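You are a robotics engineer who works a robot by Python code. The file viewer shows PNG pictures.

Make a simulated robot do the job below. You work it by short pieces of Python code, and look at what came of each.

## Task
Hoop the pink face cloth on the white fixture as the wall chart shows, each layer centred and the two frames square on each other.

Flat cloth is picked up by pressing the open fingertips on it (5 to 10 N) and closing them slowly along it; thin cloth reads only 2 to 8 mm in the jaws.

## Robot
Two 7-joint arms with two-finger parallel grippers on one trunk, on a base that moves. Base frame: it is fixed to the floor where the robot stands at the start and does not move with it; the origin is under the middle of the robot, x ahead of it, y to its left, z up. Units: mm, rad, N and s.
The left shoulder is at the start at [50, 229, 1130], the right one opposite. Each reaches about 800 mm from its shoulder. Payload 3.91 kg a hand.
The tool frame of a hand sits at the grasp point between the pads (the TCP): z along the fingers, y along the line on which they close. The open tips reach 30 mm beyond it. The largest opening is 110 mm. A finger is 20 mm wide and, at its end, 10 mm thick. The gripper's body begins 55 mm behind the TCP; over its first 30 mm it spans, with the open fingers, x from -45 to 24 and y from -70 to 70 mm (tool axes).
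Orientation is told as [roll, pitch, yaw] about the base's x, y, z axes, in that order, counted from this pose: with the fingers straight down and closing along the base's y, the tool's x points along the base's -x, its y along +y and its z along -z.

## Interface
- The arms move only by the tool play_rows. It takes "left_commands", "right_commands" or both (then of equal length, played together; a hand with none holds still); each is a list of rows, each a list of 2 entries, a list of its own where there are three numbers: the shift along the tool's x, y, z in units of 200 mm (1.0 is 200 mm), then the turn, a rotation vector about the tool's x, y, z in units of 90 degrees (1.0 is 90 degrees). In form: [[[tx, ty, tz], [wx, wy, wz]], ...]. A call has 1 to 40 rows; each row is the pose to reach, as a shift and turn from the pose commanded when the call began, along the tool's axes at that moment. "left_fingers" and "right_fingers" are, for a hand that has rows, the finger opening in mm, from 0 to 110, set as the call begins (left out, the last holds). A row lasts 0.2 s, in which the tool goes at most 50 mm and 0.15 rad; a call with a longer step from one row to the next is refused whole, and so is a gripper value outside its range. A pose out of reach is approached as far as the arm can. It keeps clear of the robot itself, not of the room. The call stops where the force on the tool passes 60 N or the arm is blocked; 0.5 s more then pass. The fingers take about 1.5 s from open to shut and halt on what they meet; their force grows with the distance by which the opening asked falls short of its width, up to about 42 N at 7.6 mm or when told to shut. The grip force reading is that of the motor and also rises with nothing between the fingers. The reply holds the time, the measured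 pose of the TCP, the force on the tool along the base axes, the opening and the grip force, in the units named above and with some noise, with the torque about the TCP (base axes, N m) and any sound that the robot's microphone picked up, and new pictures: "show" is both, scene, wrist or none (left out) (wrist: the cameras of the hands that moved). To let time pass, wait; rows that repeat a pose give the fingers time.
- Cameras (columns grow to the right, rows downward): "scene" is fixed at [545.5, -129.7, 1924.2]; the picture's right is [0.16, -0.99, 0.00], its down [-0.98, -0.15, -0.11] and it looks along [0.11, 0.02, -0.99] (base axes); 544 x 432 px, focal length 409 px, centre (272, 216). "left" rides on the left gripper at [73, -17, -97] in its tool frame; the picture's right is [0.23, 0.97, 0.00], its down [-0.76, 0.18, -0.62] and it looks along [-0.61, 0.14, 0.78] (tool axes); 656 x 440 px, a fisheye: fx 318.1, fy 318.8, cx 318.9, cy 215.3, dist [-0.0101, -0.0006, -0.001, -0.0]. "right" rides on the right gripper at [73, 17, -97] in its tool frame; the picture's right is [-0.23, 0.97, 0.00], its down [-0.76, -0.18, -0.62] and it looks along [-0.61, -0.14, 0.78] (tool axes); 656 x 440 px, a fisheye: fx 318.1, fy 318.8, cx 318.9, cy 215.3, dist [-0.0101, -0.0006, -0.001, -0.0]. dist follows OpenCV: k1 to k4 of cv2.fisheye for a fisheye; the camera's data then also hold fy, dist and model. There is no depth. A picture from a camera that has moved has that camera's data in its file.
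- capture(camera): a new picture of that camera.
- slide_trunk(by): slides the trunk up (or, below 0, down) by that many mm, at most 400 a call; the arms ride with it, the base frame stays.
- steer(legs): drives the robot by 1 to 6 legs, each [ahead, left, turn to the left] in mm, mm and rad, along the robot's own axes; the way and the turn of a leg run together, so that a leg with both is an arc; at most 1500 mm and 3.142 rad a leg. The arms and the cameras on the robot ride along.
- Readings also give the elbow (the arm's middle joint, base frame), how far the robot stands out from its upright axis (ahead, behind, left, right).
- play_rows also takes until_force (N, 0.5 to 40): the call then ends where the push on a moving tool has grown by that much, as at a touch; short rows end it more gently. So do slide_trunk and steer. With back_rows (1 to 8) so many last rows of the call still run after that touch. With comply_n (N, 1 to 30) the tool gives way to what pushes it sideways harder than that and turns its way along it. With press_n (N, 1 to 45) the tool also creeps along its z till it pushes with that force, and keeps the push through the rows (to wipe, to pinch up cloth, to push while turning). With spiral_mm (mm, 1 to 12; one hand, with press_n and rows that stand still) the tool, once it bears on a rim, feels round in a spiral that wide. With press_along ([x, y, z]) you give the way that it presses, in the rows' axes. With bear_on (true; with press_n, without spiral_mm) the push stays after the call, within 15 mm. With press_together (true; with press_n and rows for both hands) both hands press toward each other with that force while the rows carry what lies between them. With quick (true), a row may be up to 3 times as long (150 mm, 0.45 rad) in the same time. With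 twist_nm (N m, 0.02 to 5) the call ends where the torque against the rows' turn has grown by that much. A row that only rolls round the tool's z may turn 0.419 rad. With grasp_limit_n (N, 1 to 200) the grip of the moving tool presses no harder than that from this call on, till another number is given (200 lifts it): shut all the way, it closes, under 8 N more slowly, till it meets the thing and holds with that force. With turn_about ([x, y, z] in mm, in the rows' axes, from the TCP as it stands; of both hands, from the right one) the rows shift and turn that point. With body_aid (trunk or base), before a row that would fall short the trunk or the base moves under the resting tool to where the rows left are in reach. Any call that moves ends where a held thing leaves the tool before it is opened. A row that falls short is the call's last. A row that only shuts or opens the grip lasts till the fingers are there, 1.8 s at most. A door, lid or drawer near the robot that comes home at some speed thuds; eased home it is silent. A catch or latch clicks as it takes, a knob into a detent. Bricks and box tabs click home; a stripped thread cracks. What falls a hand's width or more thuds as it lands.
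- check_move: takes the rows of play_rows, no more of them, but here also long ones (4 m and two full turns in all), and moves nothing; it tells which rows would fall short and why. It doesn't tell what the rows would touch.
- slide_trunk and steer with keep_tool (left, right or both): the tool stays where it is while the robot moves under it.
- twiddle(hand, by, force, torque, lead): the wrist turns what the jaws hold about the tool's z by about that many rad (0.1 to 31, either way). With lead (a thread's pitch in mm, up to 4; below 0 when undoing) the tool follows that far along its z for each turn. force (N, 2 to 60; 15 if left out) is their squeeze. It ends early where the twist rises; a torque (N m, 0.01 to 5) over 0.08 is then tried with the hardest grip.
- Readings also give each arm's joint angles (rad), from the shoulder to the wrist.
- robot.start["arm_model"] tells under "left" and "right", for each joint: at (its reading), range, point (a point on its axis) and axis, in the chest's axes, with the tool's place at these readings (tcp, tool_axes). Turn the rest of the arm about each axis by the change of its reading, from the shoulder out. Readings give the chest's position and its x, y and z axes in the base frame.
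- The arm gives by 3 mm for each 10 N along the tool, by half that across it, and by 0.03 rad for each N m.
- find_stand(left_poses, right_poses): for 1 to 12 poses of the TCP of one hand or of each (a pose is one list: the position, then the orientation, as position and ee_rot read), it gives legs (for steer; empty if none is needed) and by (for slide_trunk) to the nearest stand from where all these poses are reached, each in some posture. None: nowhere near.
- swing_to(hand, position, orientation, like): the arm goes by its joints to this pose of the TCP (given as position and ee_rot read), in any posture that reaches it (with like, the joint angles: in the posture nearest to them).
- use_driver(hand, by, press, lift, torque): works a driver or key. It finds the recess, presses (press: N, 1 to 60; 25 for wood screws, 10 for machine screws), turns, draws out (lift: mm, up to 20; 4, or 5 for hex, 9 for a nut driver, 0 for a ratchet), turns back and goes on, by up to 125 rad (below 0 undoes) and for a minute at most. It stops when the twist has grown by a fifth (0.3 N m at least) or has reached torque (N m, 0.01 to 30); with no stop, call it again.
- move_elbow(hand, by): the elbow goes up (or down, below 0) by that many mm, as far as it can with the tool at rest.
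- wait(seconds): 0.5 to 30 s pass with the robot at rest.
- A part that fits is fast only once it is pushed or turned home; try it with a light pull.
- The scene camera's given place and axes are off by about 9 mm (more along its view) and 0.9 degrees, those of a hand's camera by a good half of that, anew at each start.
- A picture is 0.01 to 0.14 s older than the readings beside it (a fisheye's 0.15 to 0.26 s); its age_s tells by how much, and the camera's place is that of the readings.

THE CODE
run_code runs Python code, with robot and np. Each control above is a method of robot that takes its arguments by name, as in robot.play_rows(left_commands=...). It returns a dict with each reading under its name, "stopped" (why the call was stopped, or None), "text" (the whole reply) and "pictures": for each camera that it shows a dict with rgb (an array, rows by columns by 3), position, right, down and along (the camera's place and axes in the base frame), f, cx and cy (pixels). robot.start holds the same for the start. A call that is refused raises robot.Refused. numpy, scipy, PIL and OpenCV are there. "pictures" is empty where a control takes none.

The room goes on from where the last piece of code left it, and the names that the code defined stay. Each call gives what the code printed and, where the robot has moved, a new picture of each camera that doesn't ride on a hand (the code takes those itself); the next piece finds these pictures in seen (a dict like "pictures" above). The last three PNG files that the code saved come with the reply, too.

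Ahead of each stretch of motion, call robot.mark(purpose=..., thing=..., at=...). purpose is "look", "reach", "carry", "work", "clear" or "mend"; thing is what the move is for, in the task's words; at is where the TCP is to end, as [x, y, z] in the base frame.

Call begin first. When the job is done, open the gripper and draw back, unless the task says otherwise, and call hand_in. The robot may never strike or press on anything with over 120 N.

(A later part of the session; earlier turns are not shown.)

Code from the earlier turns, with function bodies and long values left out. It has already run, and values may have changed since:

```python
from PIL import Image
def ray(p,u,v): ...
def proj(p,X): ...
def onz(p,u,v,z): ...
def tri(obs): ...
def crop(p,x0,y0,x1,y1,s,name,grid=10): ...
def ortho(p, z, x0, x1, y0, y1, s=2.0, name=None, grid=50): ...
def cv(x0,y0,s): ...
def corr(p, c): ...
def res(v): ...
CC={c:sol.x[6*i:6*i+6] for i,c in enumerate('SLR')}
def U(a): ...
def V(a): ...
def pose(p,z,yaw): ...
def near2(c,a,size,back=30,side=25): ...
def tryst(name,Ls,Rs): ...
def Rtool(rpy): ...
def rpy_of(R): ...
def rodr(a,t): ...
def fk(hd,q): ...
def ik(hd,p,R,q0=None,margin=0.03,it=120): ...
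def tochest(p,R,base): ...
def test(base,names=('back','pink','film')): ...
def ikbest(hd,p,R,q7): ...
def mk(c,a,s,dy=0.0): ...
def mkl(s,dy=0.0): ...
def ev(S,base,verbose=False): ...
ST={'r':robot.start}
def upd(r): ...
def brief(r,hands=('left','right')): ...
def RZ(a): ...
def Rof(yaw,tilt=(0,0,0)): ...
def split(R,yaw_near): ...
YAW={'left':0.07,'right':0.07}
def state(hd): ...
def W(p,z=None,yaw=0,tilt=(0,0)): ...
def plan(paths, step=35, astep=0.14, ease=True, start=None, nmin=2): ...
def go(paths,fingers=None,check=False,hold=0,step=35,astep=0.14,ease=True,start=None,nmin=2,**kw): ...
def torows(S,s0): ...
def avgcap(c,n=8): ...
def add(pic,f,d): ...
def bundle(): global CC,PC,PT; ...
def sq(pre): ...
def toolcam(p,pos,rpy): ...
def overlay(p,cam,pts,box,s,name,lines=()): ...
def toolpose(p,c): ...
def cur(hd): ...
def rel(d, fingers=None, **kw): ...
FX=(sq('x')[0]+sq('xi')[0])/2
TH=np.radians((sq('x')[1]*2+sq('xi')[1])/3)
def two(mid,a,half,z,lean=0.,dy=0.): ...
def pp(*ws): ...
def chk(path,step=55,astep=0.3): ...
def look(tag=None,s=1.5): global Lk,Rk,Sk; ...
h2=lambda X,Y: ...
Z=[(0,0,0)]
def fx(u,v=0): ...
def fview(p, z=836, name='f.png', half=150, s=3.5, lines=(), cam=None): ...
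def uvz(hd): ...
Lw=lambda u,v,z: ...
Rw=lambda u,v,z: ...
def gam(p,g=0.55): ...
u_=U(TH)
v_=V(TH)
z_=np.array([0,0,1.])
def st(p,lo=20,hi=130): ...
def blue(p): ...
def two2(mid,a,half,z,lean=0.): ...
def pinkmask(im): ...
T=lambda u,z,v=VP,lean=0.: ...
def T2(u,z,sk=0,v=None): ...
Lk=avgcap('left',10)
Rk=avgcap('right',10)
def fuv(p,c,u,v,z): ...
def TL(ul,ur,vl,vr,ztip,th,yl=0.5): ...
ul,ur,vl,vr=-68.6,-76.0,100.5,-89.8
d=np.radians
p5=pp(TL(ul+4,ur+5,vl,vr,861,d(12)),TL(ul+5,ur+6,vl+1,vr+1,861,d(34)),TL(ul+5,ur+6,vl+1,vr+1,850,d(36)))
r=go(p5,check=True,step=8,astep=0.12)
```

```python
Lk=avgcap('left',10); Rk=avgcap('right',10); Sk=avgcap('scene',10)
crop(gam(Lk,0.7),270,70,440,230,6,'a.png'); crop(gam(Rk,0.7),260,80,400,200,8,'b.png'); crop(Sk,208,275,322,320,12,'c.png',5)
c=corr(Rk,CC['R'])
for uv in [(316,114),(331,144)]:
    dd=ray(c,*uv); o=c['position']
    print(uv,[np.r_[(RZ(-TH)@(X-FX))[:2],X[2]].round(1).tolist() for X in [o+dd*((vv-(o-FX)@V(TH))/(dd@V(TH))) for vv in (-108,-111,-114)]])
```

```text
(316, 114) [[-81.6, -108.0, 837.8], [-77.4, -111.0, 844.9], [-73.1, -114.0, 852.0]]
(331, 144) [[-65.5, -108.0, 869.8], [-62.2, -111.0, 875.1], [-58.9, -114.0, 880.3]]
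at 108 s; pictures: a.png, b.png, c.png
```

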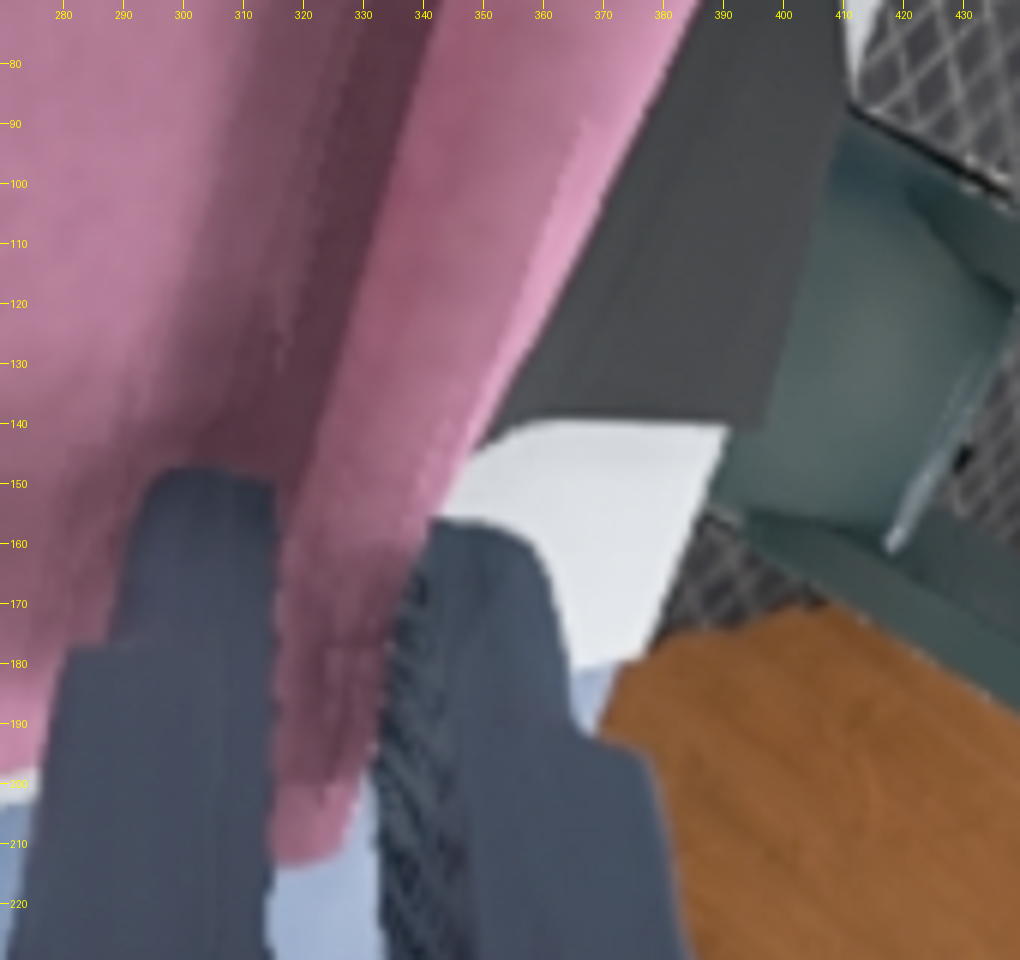

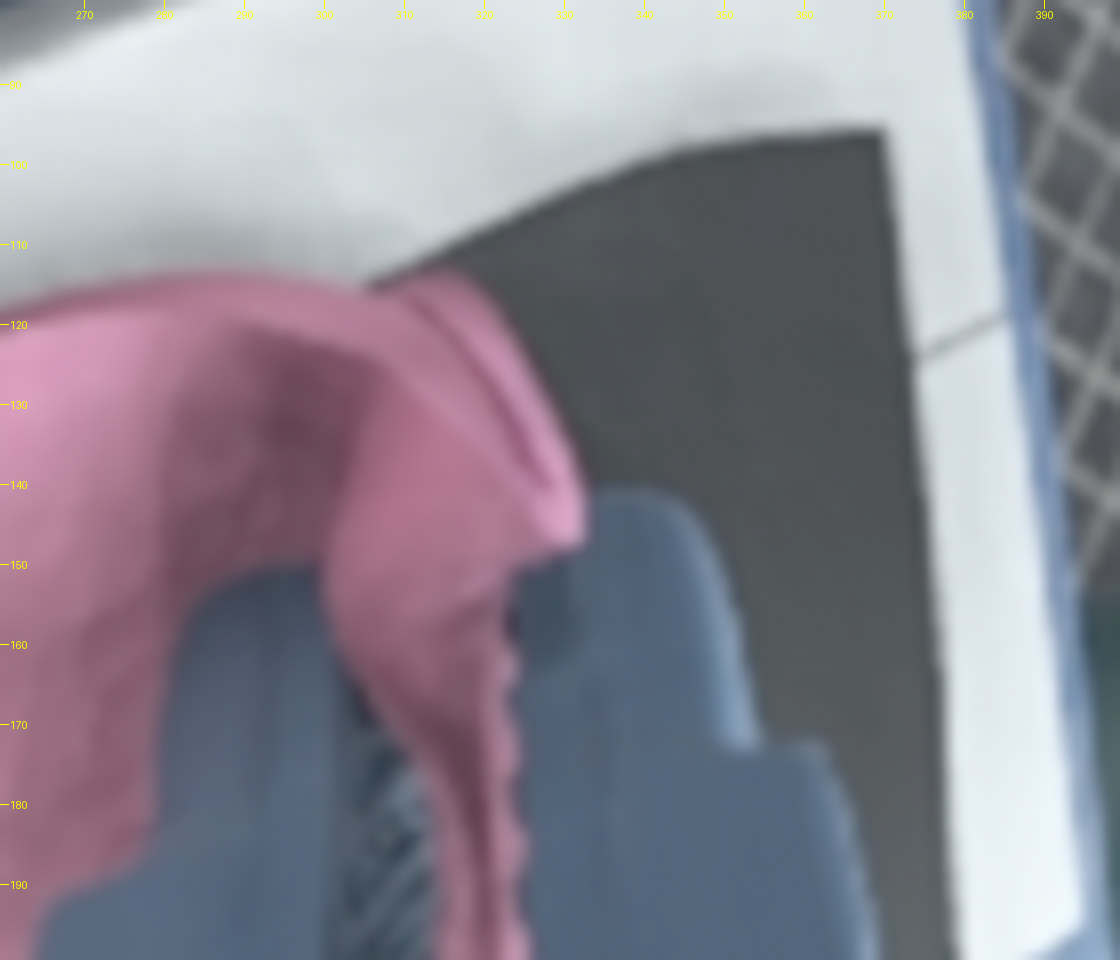

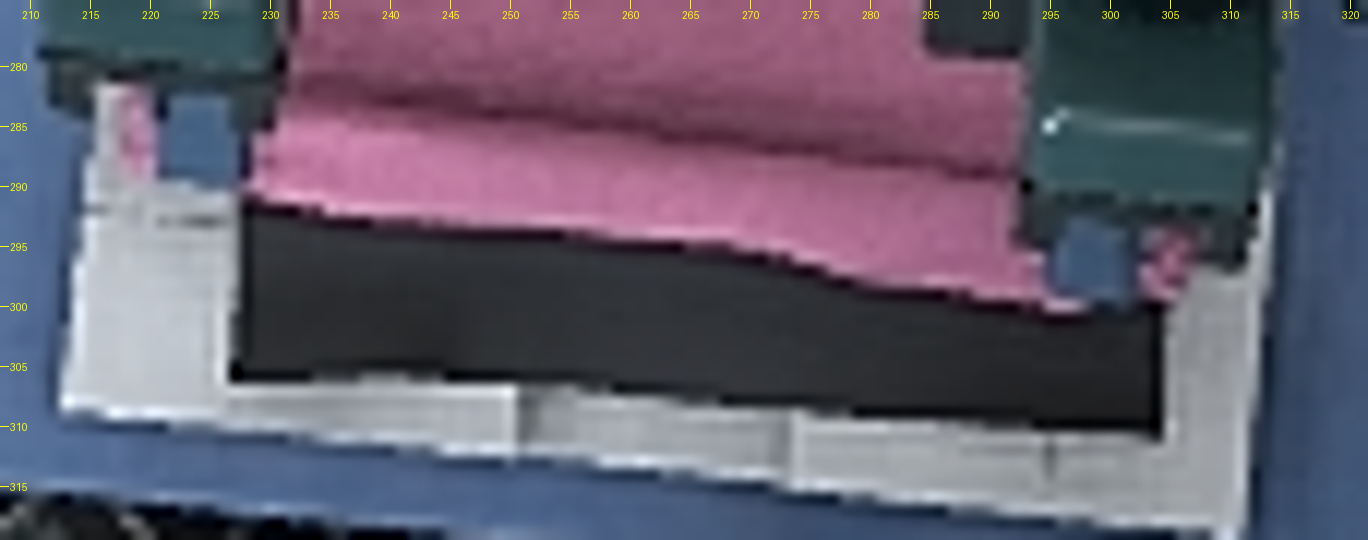

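```python
ul,ur,vl,vr=-64.3,-69.8,102.0,-89.0
p5=pp(TL(ul+2,ur+3,vl+0.5,vr+0.5,846.5,d(24)),TL(ul+4,ur+6,vl+1,vr+1,843.8,d(12)),TL(ul+6,ur+9,vl+1.5,vr+1.5,841.5,0))
robot.mark(purpose='work',thing='pink face cloth',at=[float(x) for x in p5['left'][-1][:3]])
go(p5,step=8,astep=0.10); print(uvz('left'),uvz('right')); look(s=2); fview(Sk,z=838,lines=(104,119))
```

```text
t 110.3 stopped None
  left [495.0, -33.0, 872.6] [0.004, 0.007, 1.636] F [-0.4, -0.3, 2.9] T [0.0, 0.02, -0.01] open 10.9 gf 7.4 q [ 1.09  0.79 -1.57  2.13 -2.04  1.46  0.06] el [475.3, 264.2, 1102.8]
  right [504.6, -223.6, 874.2] [0.006, 0.0, 1.636] F [-1.3, -0.2, 4.5] T [-0.06, 0.06, 0.03] open 7.0 gf 14.1 q [ 1.22  0.4  -1.64  1.8  -1.93  1.45  2.74] el [390.9, -501.7, 1109.7]
[-56.725 103.73  871.822] [-59.352 -86.628 873.692]
at 110 s; pictures: scene, h.png, o.png, f.png
```

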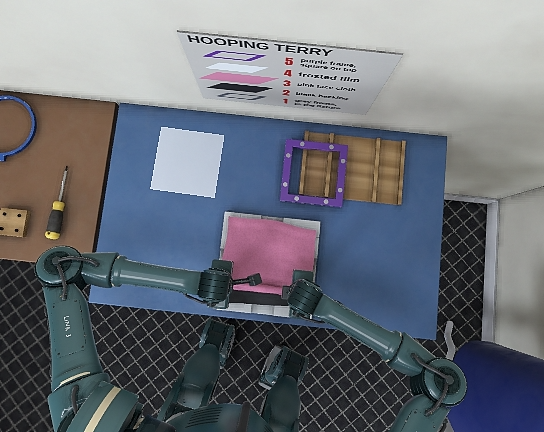

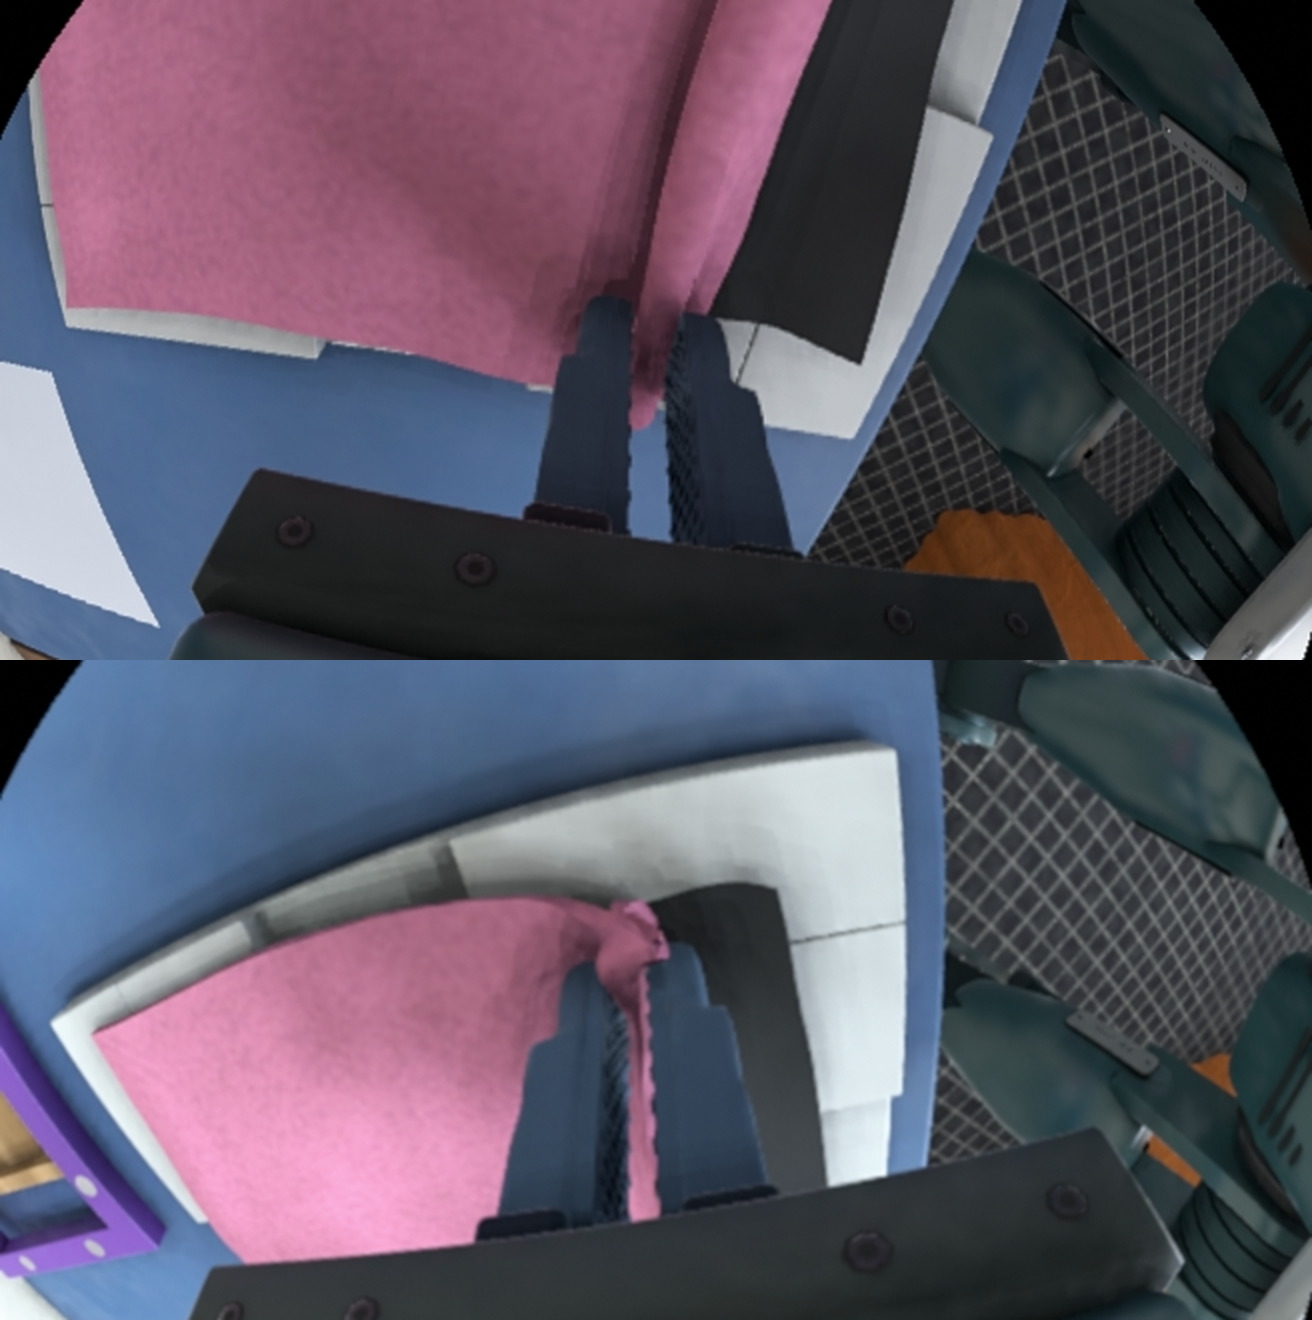

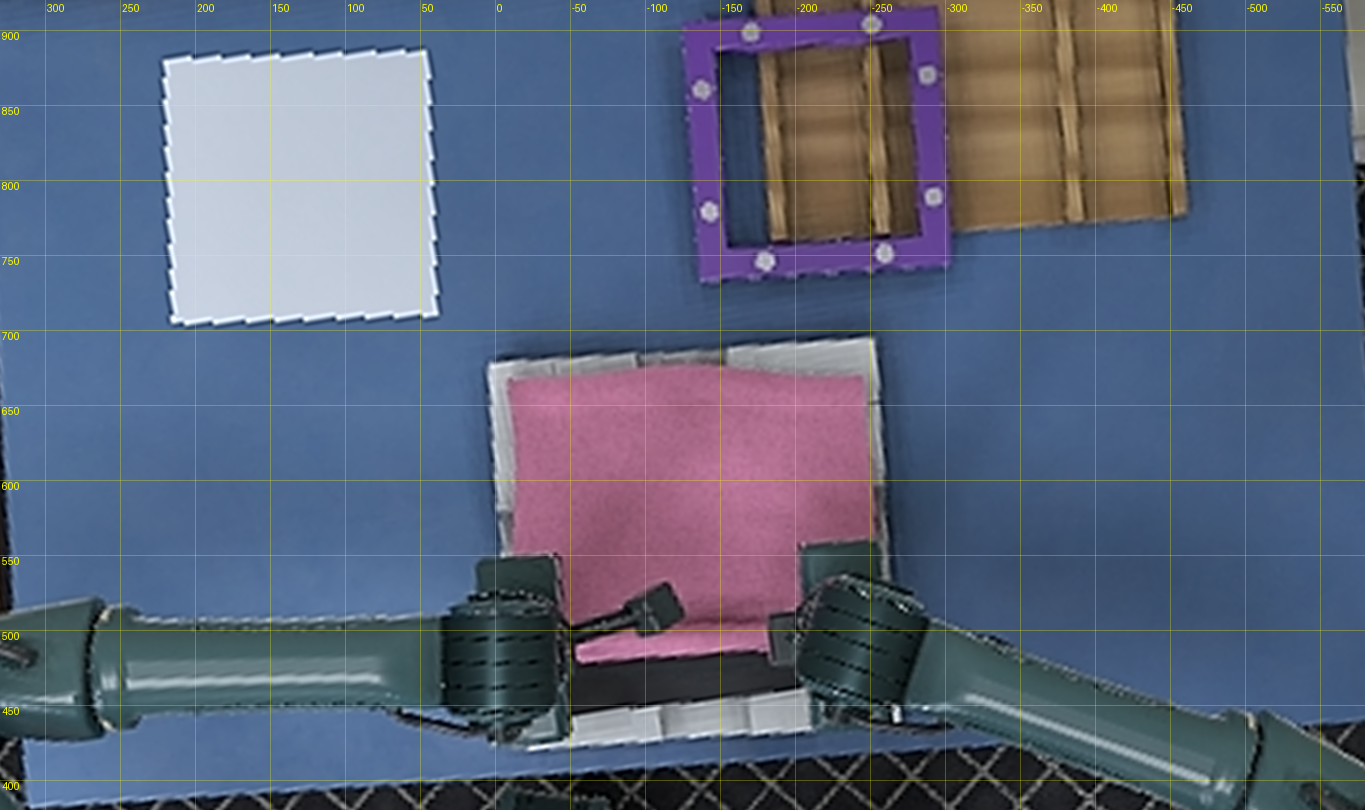

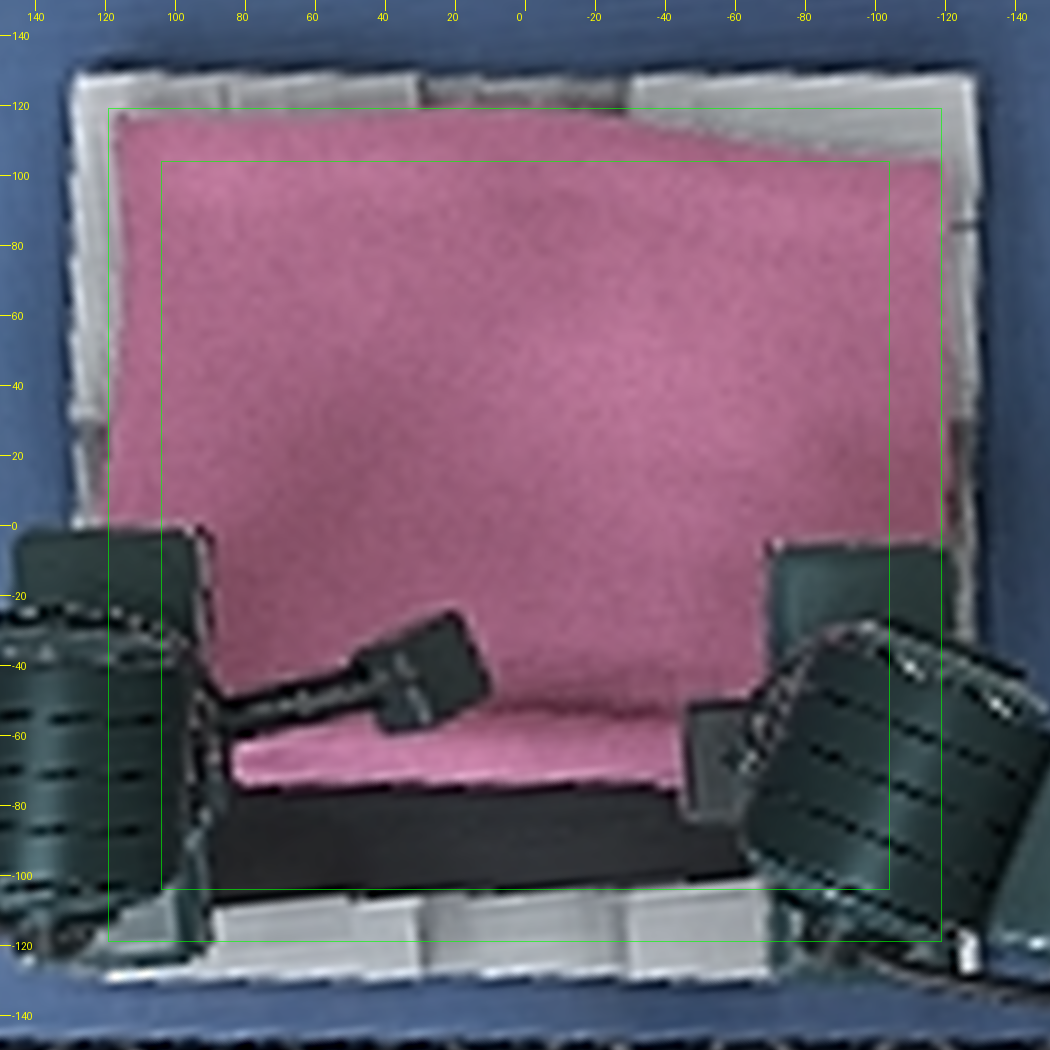

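```python
print(YAW, uvz('left'), uvz('right'))
```

```text
{'left': np.float64(1.6372567271146417), 'right': np.float64(-4.64747543191348)} [-56.725 103.73  871.822] [-59.352 -86.628 873.692]
at 110 s; pictures: none, as the robot has not moved
```

```python
look(s=1.5)
fview(Sk,838,'f.png',lines=(84,119))
brief(ST['r'])
```

```text
t 110.3 stopped None
  left [495.0, -33.0, 872.6] [0.004, 0.007, 1.636] F [-0.4, -0.3, 2.9] T [0.0, 0.02, -0.01] open 10.9 gf 7.4 q [ 1.09  0.79 -1.57  2.13 -2.04  1.46  0.06] el [475.3, 264.2, 1102.8]
  right [504.6, -223.6, 874.2] [0.006, 0.0, 1.636] F [-1.3, -0.2, 4.5] T [-0.06, 0.06, 0.03] open 7.0 gf 14.1 q [ 1.22  0.4  -1.64  1.8  -1.93  1.45  2.74] el [390.9, -501.7, 1109.7]
at 110 s; pictures: h.png, o.png, f.png
```

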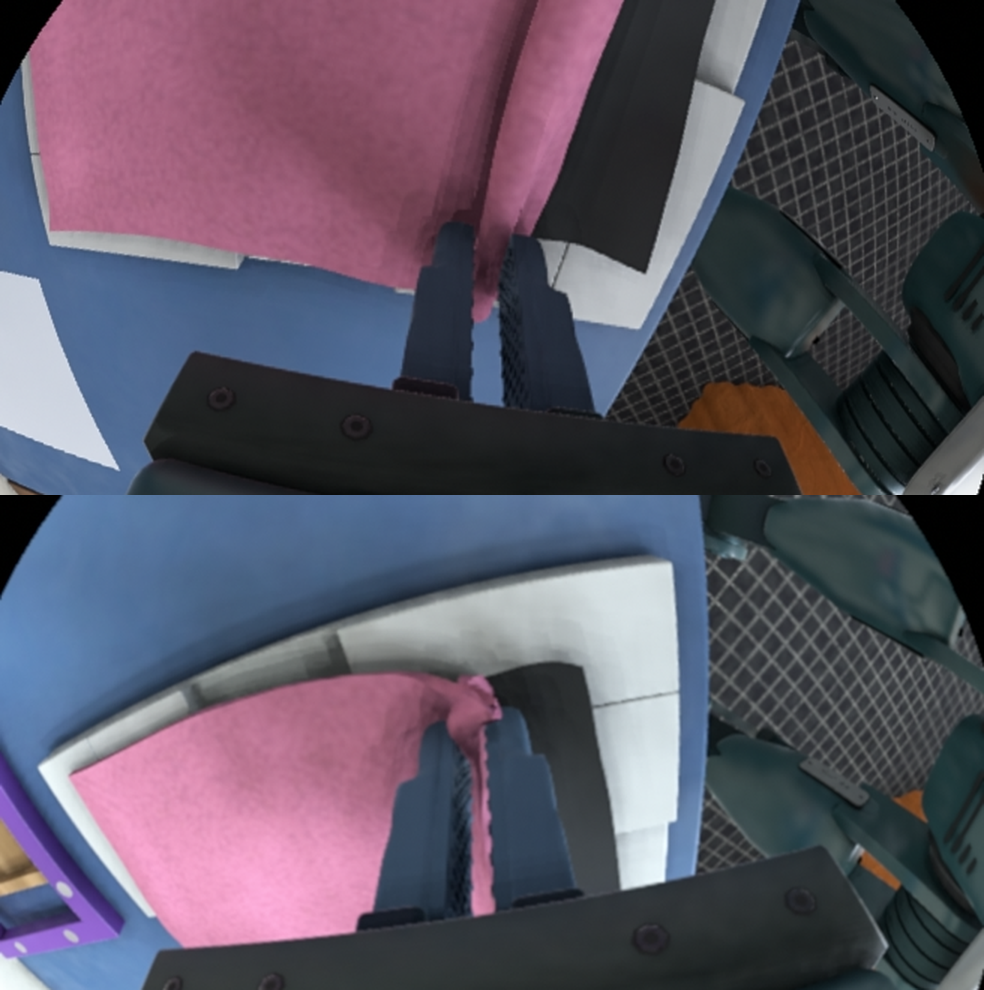

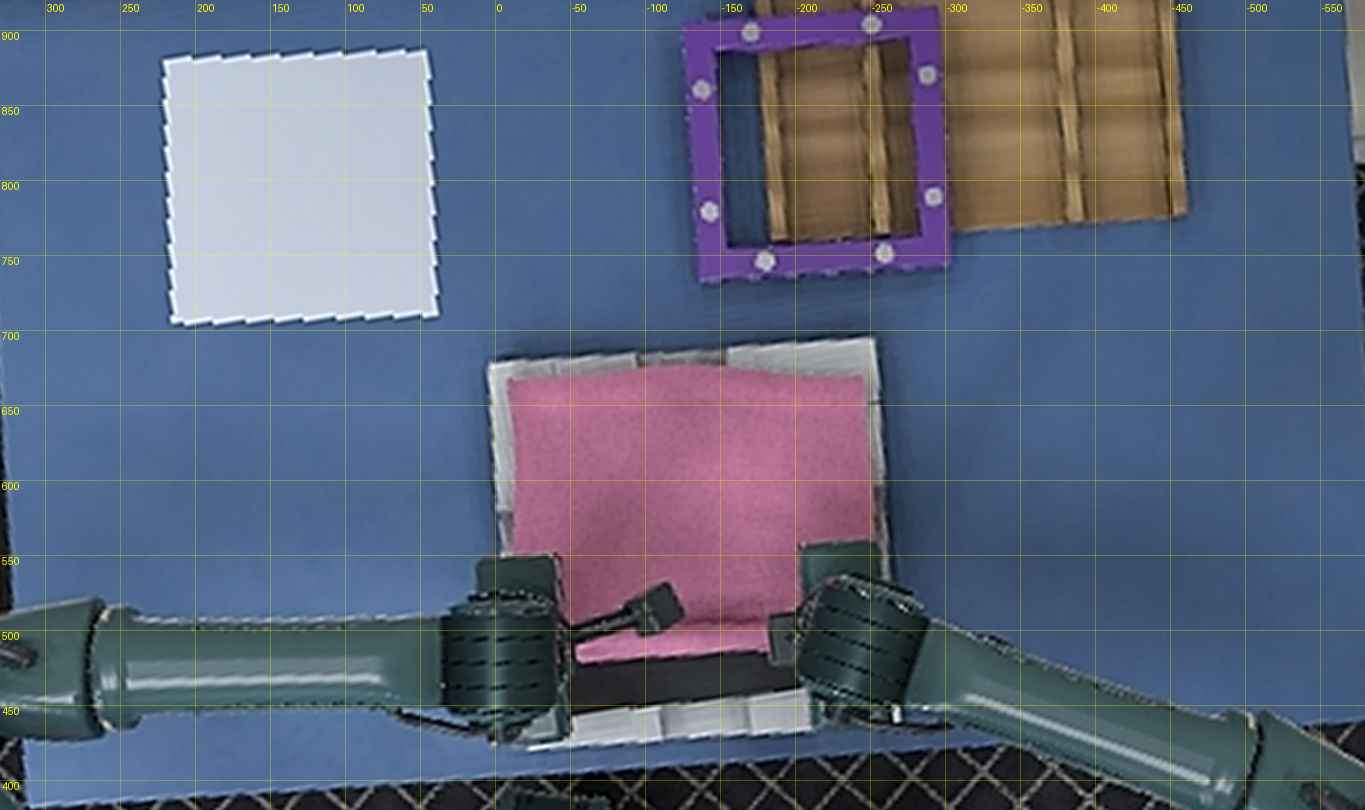

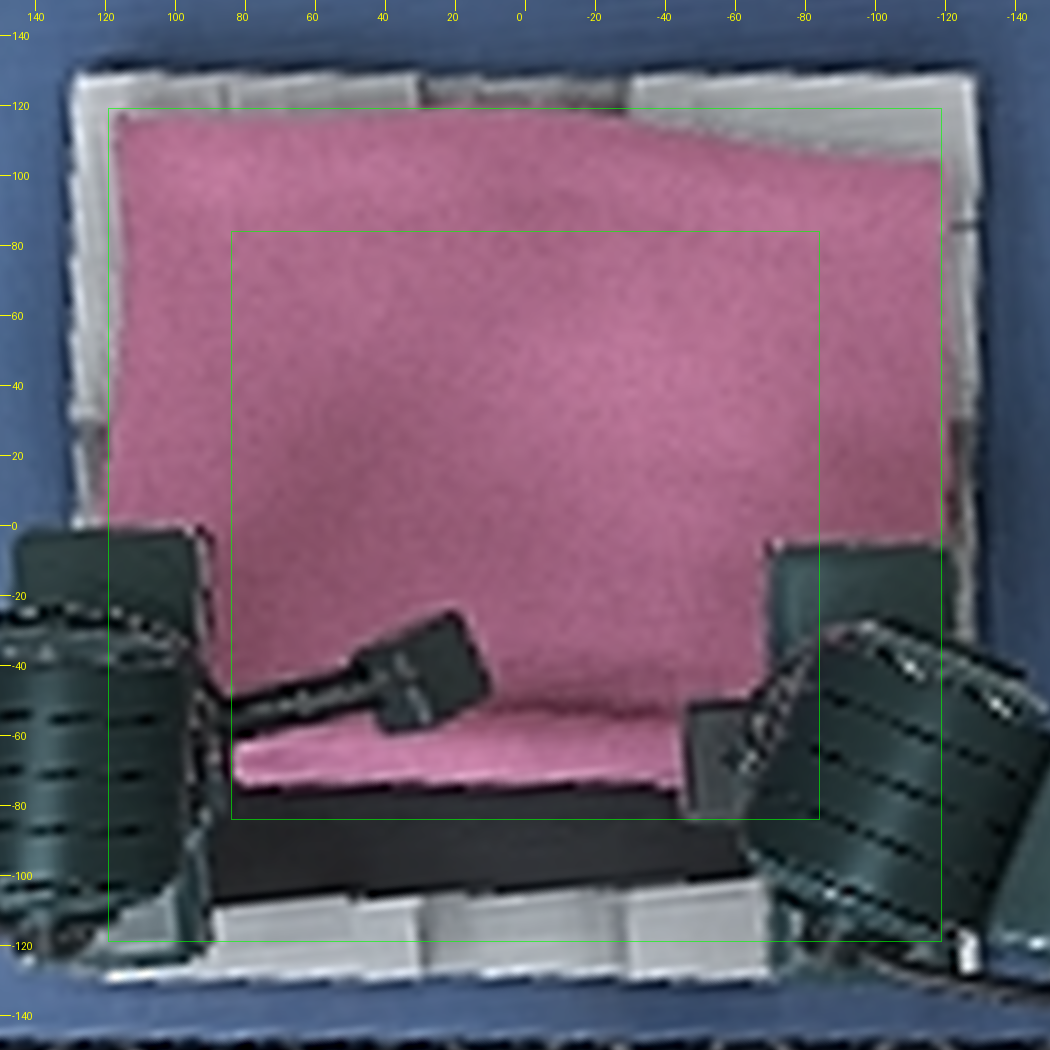

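```python
a=Image.fromarray(Lk['rgb'][60:260,240:460]).resize((880,800),Image.LANCZOS)
b=Image.fromarray(Rk['rgb'][80:280,220:440]).resize((880,800),Image.LANCZOS)
I=Image.new('RGB',(1760,800)); I.paste(a,(0,0)); I.paste(b,(880,0)); 
I=Image.fromarray((255*(np.array(I)/255.)**0.75).astype(np.uint8)); I.save('z.png')
```

```text
at 110 s; pictures: z.png
```

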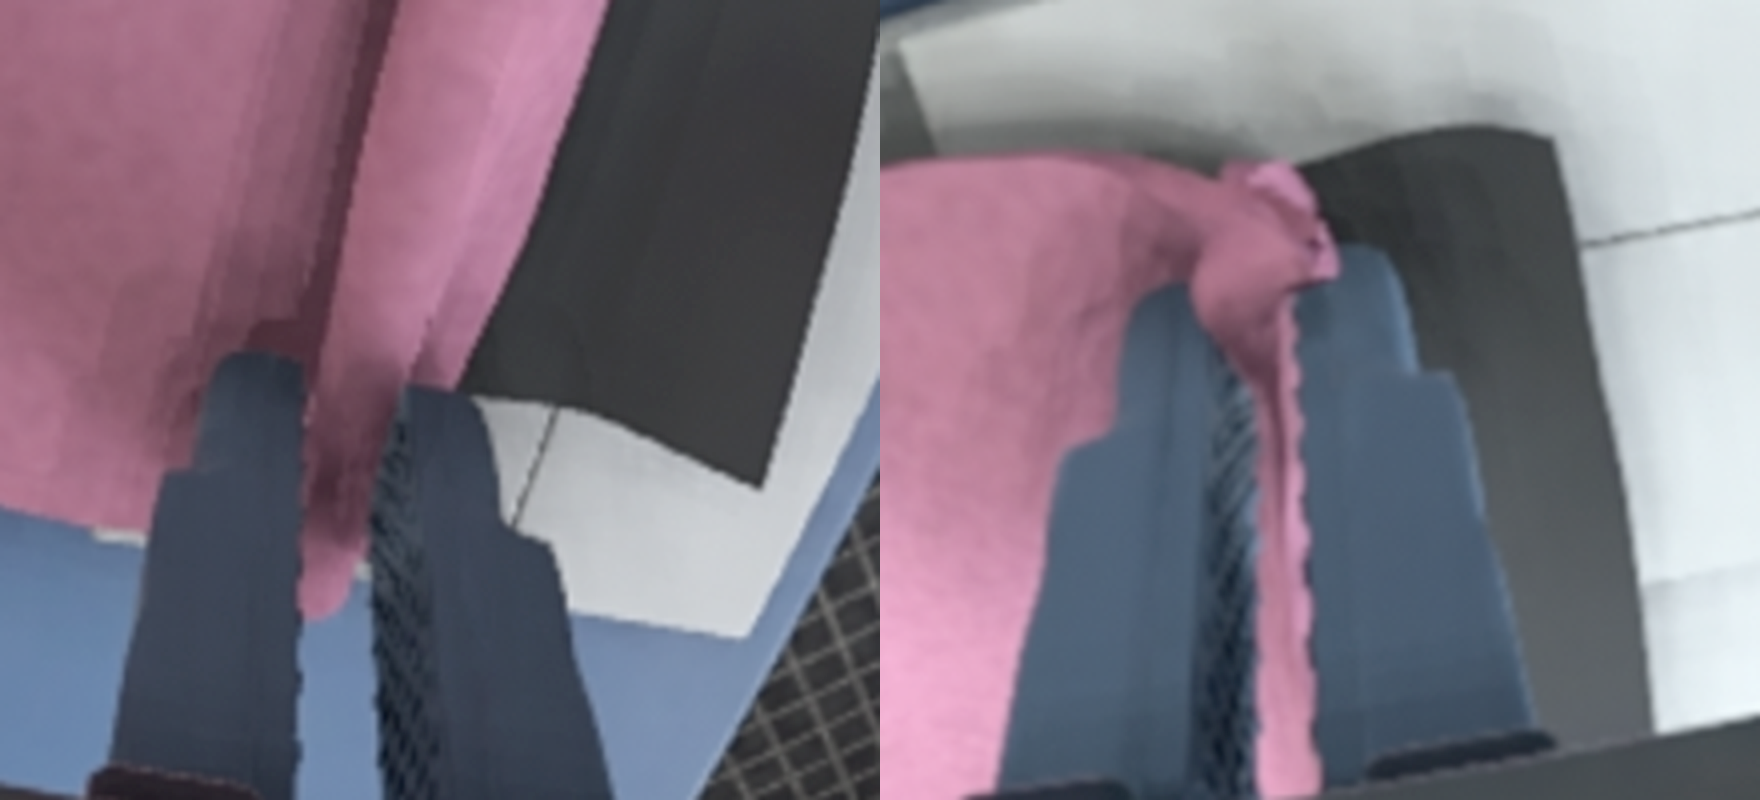

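```python
robot.mark(purpose='work',thing='pink face cloth',at=[float(x) for x in np.r_[fx(-68,104)[:2],870]])
r=rel({'left':Z*4,'right':Z*4},press_n=9)
print(uvz('left'),uvz('right'))
```

```text
t 111.4 stopped None
  left [495.2, -33.2, 870.6] [0.0, 0.001, 1.631] F [0.2, -0.2, 9.4] T [0.03, 0.06, 0.01] open 10.9 gf 7.6 q [ 1.08  0.78 -1.57  2.13 -2.04  1.47  0.05] el [472.7, 264.9, 1099.9]
  right [504.4, -224.1, 874.1] [0.002, 0.0, 1.637] F [-0.1, -0.3, 7.4] T [-0.06, 0.04, 0.01] open 7.0 gf 14.6 q [ 1.22  0.39 -1.65  1.8  -1.94  1.45  2.74] el [392.5, -498.3, 1106.7]
  left_mean force [-0.38, 0.07, 6.68]
  right_mean force [-0.97, -0.37, 6.93]
[-56.74  103.398 870.653] [-59.283 -86.441 873.06 ]
at 111 s; pictures: scene
```

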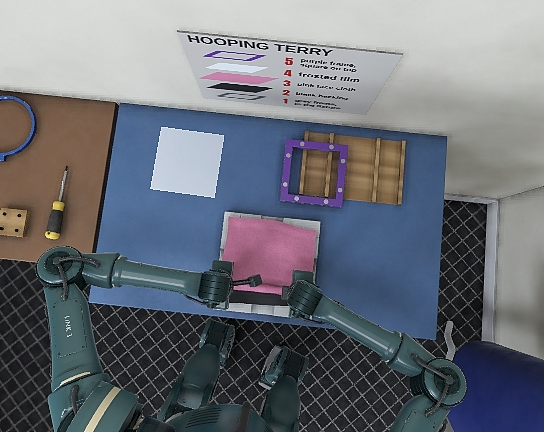

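```python
uu=U(TH)
r=rel({'left':[-uu*4,-uu*8,-uu*8],'right':[-uu*5,-uu*9,-uu*9]},fingers={'left':30,'right':30},press_n=8)
print(uvz('left'),uvz('right'))
look(s=1.5)
fview(Sk,838,'f.png',lines=(84,119))
```

```text
t 112.2 stopped None
  left [488.6, -33.6, 871.7] [0.001, 0.003, 1.634] F [2.0, -0.9, 9.0] T [-0.05, 0.04, 0.03] open 29.3 gf 0.0 q [ 1.08  0.79 -1.57  2.15 -2.05  1.47  0.07] el [474.8, 263.1, 1101.3]
  right [494.9, -224.8, 871.2] [-0.004, -0.002, 1.636] F [0.6, -0.5, 5.8] T [-0.01, -0.01, 0.04] open 29.8 gf 0.2 q [ 1.21  0.41 -1.65  1.84 -1.96  1.44  2.77] el [389.9, -500.0, 1105.3]
[-63.534 103.74  871.858] [-68.491 -86.965 871.   ]
at 112 s; pictures: scene, h.png, o.png, f.png
```

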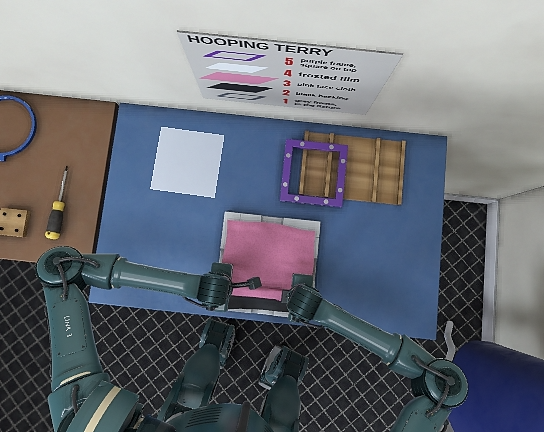

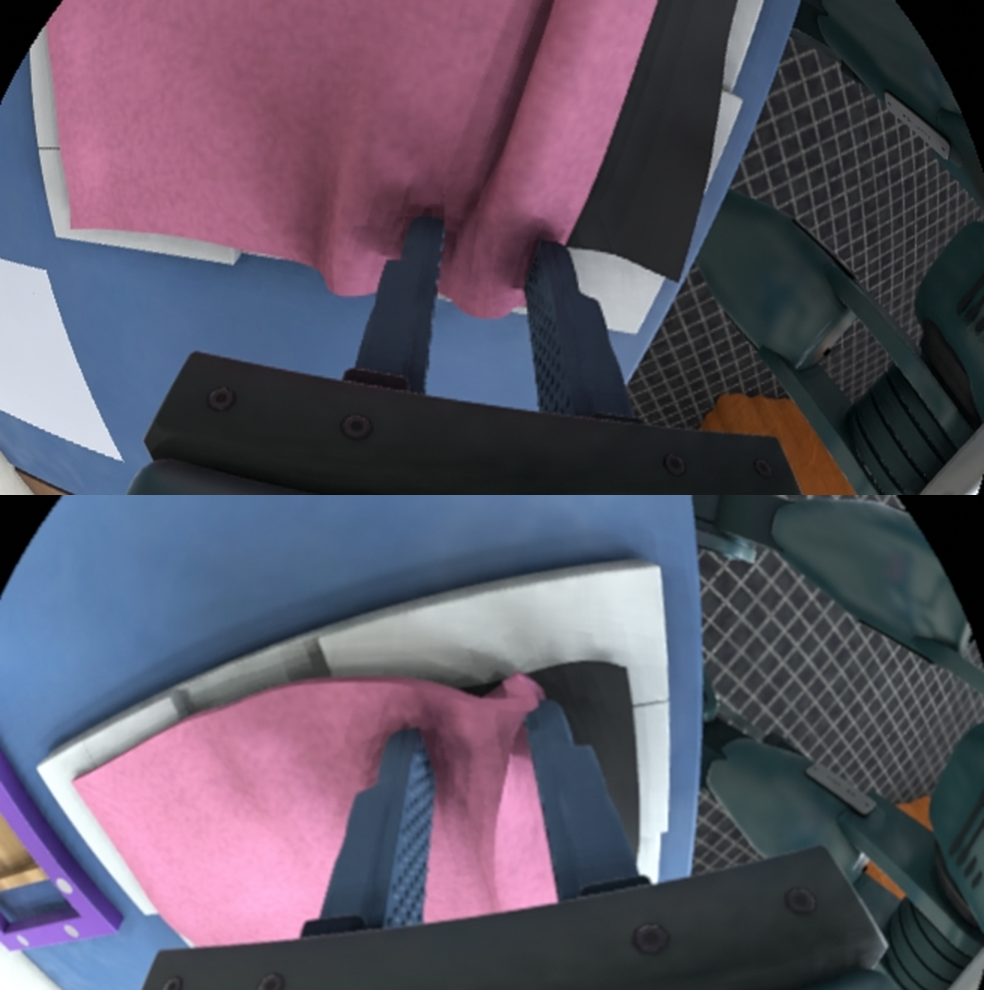

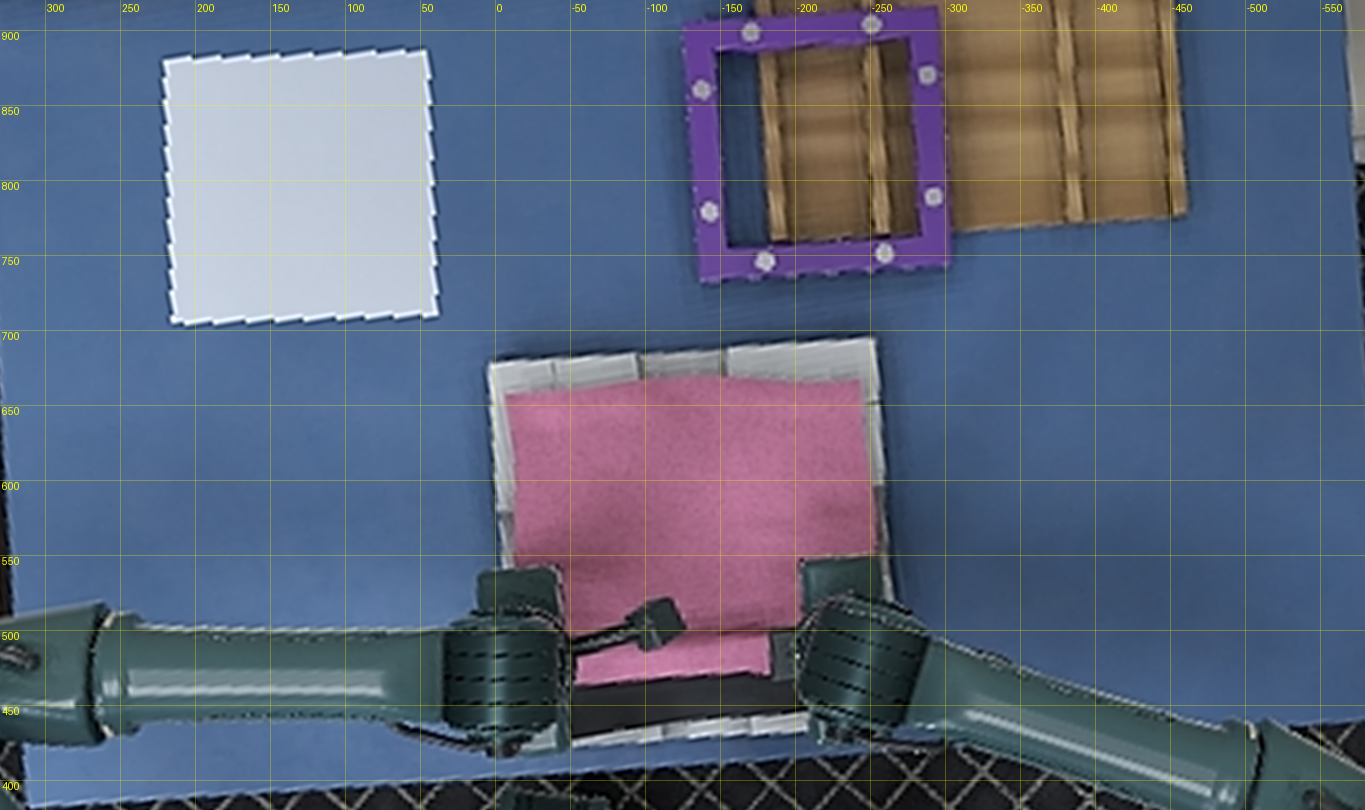

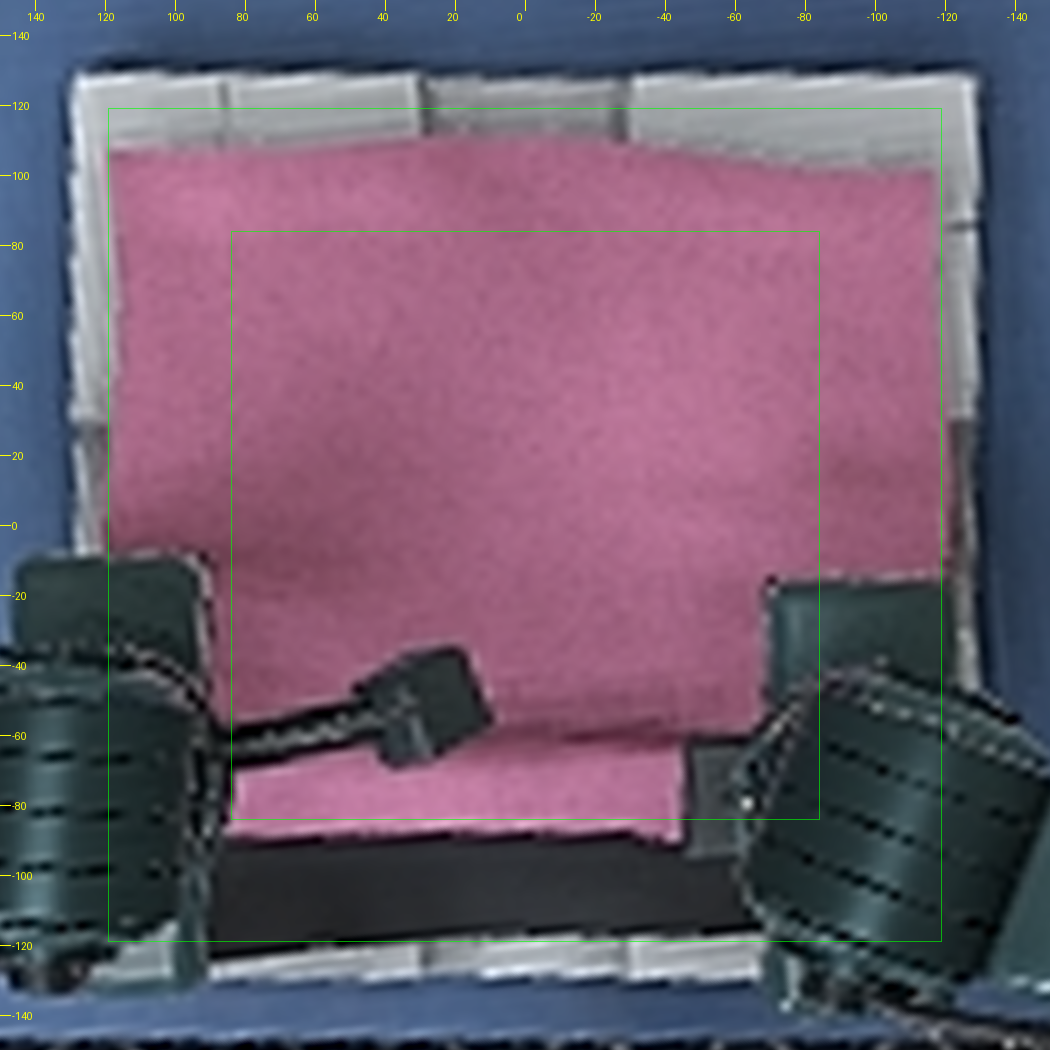

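```python
a=Image.fromarray(Lk['rgb'][40:240,260:480]).resize((880,800),Image.LANCZOS)
b=Image.fromarray(Rk['rgb'][80:280,220:440]).resize((880,800),Image.LANCZOS)
I=Image.new('RGB',(1760,800)); I.paste(a,(0,0)); I.paste(b,(880,0)); 
I=Image.fromarray((255*(np.array(I)/255.)**0.75).astype(np.uint8)); I.save('z.png')
A=fview(Lk,837,None,lines=(84,104,119),cam=corr(Lk,CC['L']),s=3); B=fview(Rk,837,None,lines=(84,104,119),cam=corr(Rk,CC['R']),s=3)
I=Image.new('RGB',(1800,900)); I.paste(A,(0,0)); I.paste(B,(900,0)); I.save('f.png')
```

```text
at 112 s; pictures: z.png, f.png
```

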